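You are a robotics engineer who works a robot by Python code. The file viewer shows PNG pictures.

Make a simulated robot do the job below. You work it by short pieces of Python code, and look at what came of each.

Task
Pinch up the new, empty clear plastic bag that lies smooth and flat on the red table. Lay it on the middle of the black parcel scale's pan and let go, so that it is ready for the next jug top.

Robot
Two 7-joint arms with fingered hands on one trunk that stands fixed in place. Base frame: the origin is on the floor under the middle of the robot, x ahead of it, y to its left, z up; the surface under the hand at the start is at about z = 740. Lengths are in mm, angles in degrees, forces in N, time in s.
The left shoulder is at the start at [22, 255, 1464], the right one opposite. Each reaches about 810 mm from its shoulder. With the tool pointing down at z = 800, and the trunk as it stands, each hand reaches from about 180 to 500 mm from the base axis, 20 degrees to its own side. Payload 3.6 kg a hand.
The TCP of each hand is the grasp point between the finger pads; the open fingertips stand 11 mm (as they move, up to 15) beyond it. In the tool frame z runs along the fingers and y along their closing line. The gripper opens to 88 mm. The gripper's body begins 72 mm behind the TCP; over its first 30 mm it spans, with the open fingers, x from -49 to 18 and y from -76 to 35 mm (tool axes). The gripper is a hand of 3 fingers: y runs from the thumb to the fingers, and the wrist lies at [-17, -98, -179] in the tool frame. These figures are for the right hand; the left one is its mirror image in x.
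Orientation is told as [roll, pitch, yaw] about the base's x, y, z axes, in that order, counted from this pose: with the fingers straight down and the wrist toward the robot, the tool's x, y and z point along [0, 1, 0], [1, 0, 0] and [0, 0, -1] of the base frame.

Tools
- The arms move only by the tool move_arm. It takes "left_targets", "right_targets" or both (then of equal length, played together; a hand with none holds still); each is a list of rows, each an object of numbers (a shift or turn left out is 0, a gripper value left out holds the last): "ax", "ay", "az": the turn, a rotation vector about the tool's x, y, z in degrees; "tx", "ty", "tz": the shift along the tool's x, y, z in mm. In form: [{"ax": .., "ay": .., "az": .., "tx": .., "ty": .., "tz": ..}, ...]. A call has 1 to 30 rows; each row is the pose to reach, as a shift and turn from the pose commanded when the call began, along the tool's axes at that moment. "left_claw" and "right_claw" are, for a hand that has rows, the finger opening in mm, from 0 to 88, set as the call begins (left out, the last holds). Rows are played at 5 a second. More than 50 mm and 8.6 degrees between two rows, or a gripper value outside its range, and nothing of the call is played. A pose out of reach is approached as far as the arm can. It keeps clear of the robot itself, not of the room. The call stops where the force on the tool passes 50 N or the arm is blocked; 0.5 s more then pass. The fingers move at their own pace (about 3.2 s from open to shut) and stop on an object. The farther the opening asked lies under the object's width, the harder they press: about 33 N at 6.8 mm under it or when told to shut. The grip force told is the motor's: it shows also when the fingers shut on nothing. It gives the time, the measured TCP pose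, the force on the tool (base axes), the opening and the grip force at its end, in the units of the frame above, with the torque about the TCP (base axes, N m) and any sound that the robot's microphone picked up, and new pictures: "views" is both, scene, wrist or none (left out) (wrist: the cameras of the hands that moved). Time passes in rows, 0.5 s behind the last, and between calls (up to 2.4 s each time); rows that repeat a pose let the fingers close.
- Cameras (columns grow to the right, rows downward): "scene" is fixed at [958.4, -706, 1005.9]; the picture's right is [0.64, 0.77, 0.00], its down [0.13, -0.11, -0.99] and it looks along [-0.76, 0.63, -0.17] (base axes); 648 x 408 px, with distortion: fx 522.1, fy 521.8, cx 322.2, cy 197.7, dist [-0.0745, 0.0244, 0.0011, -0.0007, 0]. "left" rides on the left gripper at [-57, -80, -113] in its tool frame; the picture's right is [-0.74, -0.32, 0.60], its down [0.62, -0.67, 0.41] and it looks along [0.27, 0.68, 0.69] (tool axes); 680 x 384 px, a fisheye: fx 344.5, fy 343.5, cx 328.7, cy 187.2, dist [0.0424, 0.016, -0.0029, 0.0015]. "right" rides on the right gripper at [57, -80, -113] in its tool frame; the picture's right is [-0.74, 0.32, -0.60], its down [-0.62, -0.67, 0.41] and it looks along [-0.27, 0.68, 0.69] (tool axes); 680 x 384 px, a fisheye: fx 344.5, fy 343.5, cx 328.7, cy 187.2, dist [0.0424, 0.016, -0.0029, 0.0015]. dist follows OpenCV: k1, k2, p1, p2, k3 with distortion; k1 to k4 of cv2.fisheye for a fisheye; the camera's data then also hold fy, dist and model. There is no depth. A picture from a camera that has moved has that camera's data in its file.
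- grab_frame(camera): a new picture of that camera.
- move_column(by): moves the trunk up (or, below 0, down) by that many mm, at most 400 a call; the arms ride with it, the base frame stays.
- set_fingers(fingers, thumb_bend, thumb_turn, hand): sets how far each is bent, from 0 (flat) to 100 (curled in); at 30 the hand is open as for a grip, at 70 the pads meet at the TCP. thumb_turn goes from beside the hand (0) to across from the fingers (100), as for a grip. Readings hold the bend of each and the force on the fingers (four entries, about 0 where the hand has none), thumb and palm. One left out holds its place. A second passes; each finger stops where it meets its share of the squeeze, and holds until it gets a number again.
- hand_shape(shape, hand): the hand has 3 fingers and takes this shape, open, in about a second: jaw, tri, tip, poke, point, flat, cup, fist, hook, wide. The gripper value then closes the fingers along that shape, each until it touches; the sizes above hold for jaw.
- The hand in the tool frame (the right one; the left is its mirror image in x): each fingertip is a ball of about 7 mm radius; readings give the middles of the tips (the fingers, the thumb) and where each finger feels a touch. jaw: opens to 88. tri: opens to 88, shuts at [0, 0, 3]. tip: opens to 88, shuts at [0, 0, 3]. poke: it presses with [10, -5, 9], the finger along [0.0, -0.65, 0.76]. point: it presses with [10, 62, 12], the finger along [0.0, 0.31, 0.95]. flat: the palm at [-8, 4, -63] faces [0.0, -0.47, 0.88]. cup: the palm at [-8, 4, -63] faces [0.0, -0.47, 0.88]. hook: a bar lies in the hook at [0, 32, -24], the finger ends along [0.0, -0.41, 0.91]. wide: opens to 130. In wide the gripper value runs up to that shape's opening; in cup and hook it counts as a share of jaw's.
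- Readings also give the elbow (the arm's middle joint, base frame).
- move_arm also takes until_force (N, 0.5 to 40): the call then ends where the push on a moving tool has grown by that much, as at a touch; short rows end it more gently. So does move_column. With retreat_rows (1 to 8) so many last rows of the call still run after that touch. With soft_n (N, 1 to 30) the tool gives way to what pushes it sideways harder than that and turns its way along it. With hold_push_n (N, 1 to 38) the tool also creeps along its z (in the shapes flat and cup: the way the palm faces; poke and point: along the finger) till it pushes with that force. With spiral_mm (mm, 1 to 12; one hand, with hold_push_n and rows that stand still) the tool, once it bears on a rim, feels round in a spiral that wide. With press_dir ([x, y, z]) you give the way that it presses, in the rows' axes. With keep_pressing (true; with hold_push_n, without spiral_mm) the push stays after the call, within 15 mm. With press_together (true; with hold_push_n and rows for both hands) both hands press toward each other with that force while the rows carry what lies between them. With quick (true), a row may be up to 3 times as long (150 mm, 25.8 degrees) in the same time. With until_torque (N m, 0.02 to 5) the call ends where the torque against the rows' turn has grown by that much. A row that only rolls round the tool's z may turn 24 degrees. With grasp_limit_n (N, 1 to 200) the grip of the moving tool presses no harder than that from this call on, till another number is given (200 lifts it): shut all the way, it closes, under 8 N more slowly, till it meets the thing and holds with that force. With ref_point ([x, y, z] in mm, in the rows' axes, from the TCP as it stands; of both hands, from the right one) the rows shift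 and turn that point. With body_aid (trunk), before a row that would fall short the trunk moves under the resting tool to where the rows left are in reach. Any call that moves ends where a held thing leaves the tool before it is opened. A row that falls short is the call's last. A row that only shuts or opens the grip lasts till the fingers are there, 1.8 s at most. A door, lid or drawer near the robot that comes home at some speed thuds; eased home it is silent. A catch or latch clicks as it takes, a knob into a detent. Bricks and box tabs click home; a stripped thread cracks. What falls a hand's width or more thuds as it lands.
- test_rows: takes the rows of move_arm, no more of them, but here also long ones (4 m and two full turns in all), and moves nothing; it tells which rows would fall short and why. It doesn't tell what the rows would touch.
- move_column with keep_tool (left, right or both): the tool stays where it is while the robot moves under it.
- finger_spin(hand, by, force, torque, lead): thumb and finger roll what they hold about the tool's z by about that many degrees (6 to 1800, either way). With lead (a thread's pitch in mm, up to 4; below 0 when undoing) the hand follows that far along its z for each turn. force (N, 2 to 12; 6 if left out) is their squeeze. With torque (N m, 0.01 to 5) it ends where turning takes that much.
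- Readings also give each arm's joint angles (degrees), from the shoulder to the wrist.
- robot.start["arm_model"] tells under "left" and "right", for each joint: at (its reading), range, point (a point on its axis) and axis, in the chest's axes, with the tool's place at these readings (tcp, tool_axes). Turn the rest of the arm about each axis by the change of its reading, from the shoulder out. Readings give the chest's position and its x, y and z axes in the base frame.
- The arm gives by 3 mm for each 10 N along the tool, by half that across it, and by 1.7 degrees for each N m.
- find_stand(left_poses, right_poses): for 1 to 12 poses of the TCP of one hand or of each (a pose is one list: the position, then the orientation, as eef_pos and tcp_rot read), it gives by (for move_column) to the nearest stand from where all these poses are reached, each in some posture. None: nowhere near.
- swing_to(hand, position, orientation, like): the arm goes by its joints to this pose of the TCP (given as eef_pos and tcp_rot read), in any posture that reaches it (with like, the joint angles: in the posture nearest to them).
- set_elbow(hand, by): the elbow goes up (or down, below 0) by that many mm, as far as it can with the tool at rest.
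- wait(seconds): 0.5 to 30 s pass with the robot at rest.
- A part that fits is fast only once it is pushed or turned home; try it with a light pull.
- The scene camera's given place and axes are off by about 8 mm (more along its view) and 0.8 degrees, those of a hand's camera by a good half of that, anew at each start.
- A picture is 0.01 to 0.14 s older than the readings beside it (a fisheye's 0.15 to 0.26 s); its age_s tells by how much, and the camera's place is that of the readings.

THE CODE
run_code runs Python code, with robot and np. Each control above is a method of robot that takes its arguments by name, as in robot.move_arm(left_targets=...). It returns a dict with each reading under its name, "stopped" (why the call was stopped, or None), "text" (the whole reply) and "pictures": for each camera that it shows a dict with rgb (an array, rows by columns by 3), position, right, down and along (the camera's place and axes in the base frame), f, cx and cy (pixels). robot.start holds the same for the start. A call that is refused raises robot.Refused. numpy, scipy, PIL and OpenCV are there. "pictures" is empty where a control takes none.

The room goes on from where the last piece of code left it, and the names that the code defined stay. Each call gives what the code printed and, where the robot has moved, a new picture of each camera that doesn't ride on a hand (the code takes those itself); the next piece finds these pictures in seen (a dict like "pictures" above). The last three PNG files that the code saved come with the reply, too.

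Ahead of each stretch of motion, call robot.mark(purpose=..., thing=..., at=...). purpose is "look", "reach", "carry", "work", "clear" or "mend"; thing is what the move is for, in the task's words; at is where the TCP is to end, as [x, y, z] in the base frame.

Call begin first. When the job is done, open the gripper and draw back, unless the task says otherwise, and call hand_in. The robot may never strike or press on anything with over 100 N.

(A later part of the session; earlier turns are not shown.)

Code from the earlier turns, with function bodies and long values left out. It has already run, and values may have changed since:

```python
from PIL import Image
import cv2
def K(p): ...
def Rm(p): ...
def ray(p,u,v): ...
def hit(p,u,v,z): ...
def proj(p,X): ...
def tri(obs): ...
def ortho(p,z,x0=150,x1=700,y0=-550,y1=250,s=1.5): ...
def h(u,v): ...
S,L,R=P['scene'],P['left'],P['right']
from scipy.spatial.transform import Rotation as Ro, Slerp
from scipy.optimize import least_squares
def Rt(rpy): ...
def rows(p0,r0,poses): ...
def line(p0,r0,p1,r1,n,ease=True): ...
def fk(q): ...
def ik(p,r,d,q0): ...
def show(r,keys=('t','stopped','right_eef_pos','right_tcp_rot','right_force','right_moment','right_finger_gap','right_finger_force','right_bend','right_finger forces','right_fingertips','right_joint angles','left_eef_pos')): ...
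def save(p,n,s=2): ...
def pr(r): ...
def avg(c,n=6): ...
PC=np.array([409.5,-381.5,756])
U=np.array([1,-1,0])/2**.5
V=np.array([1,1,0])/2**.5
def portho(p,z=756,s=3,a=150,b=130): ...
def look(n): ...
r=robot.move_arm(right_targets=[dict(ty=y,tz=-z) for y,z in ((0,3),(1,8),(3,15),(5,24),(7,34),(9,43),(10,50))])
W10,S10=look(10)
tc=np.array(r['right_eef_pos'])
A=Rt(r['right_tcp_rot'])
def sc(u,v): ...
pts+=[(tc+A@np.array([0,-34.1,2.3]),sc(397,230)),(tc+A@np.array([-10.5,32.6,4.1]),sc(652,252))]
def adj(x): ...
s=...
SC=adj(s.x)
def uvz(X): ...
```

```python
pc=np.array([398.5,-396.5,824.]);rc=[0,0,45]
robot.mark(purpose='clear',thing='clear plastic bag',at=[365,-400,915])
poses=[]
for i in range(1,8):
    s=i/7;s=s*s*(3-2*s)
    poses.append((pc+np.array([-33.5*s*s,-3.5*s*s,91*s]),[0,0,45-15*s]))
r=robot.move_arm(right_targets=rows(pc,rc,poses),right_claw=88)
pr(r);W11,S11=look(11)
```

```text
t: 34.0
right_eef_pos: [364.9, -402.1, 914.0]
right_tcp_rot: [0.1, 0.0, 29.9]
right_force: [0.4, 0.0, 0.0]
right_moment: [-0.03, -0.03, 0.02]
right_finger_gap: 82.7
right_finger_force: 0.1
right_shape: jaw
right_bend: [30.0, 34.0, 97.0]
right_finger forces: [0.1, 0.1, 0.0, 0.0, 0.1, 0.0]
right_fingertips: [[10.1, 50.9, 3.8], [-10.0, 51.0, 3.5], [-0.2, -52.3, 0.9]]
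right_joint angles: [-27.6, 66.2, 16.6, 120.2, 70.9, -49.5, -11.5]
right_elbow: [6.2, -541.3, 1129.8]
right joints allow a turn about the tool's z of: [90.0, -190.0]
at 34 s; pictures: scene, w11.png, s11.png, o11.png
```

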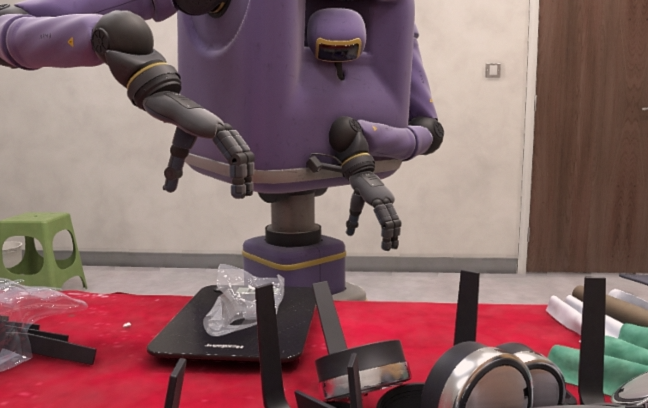

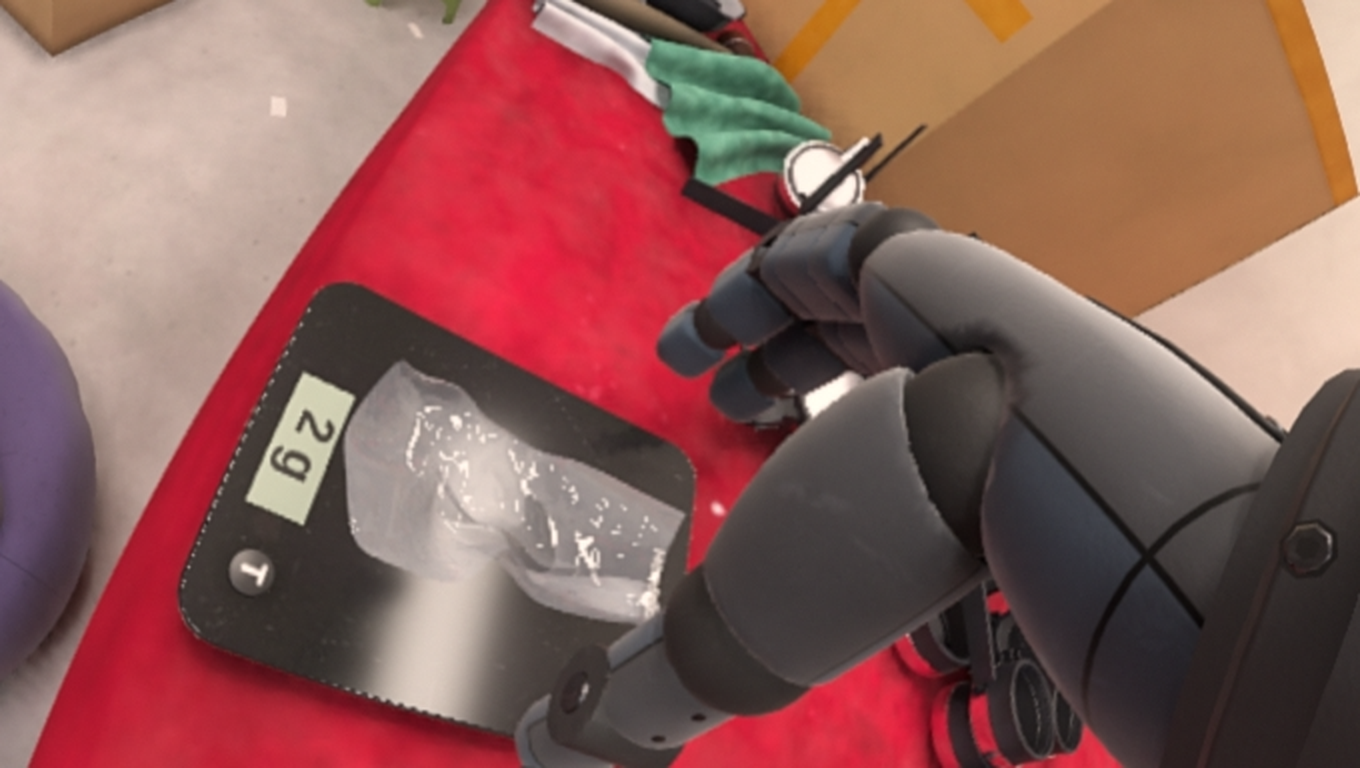

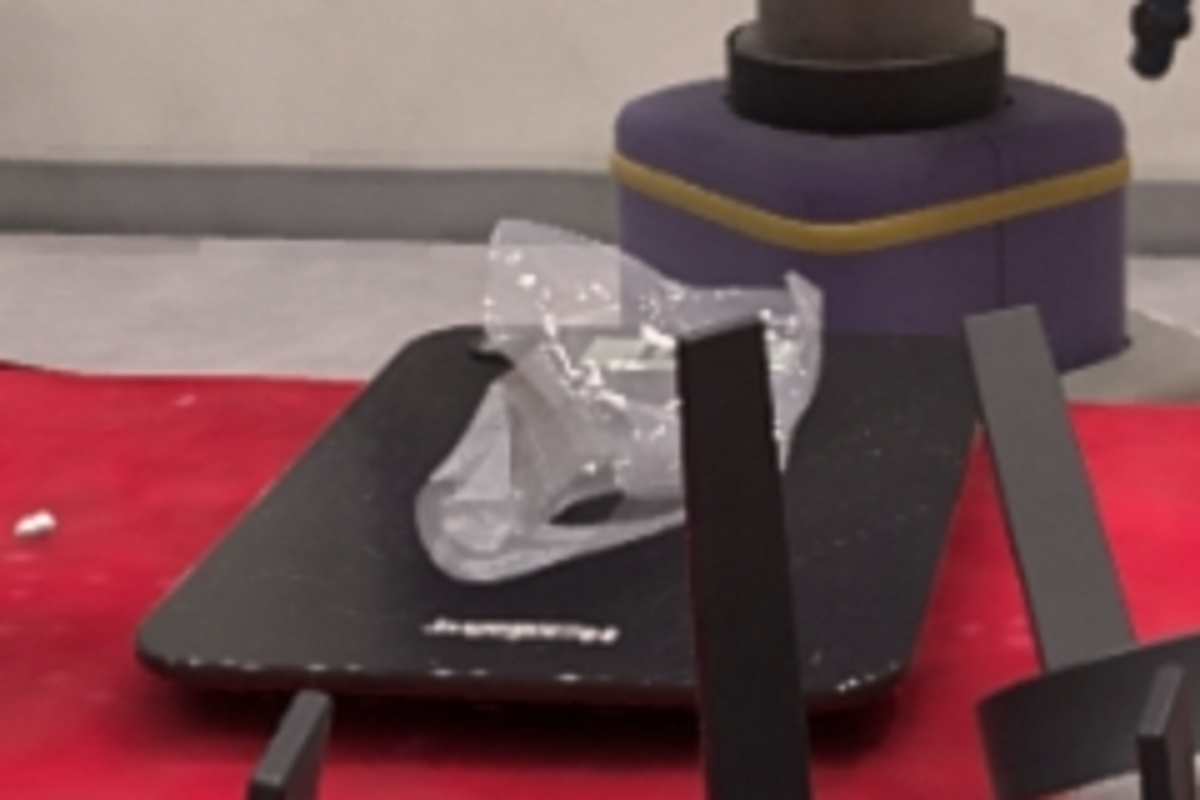

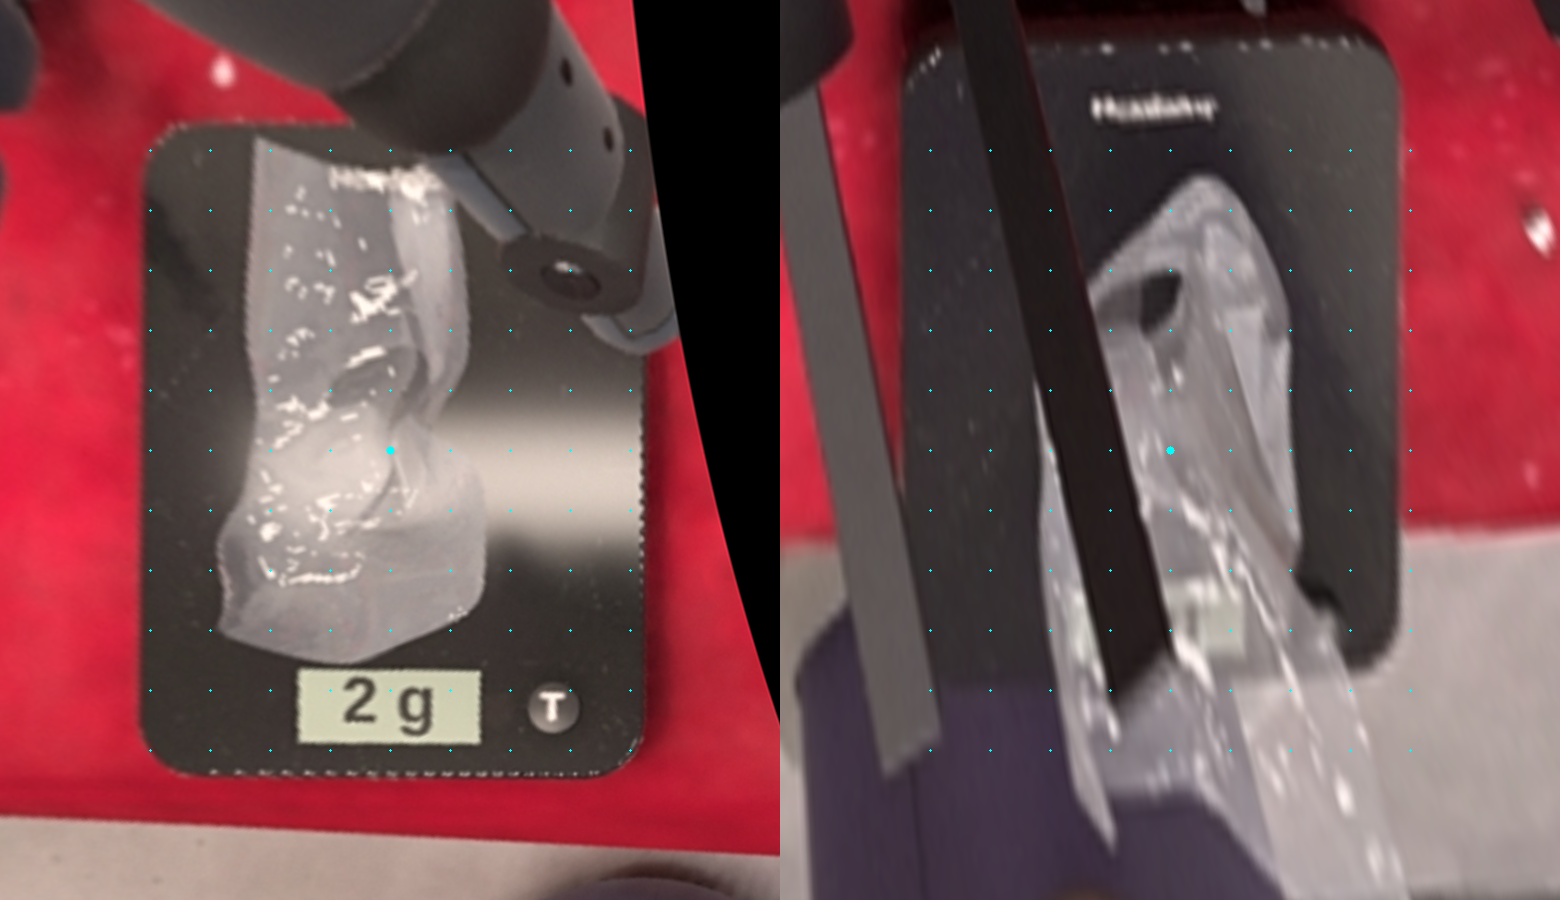

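Request:
hand_in()

```text
Handed in.
```

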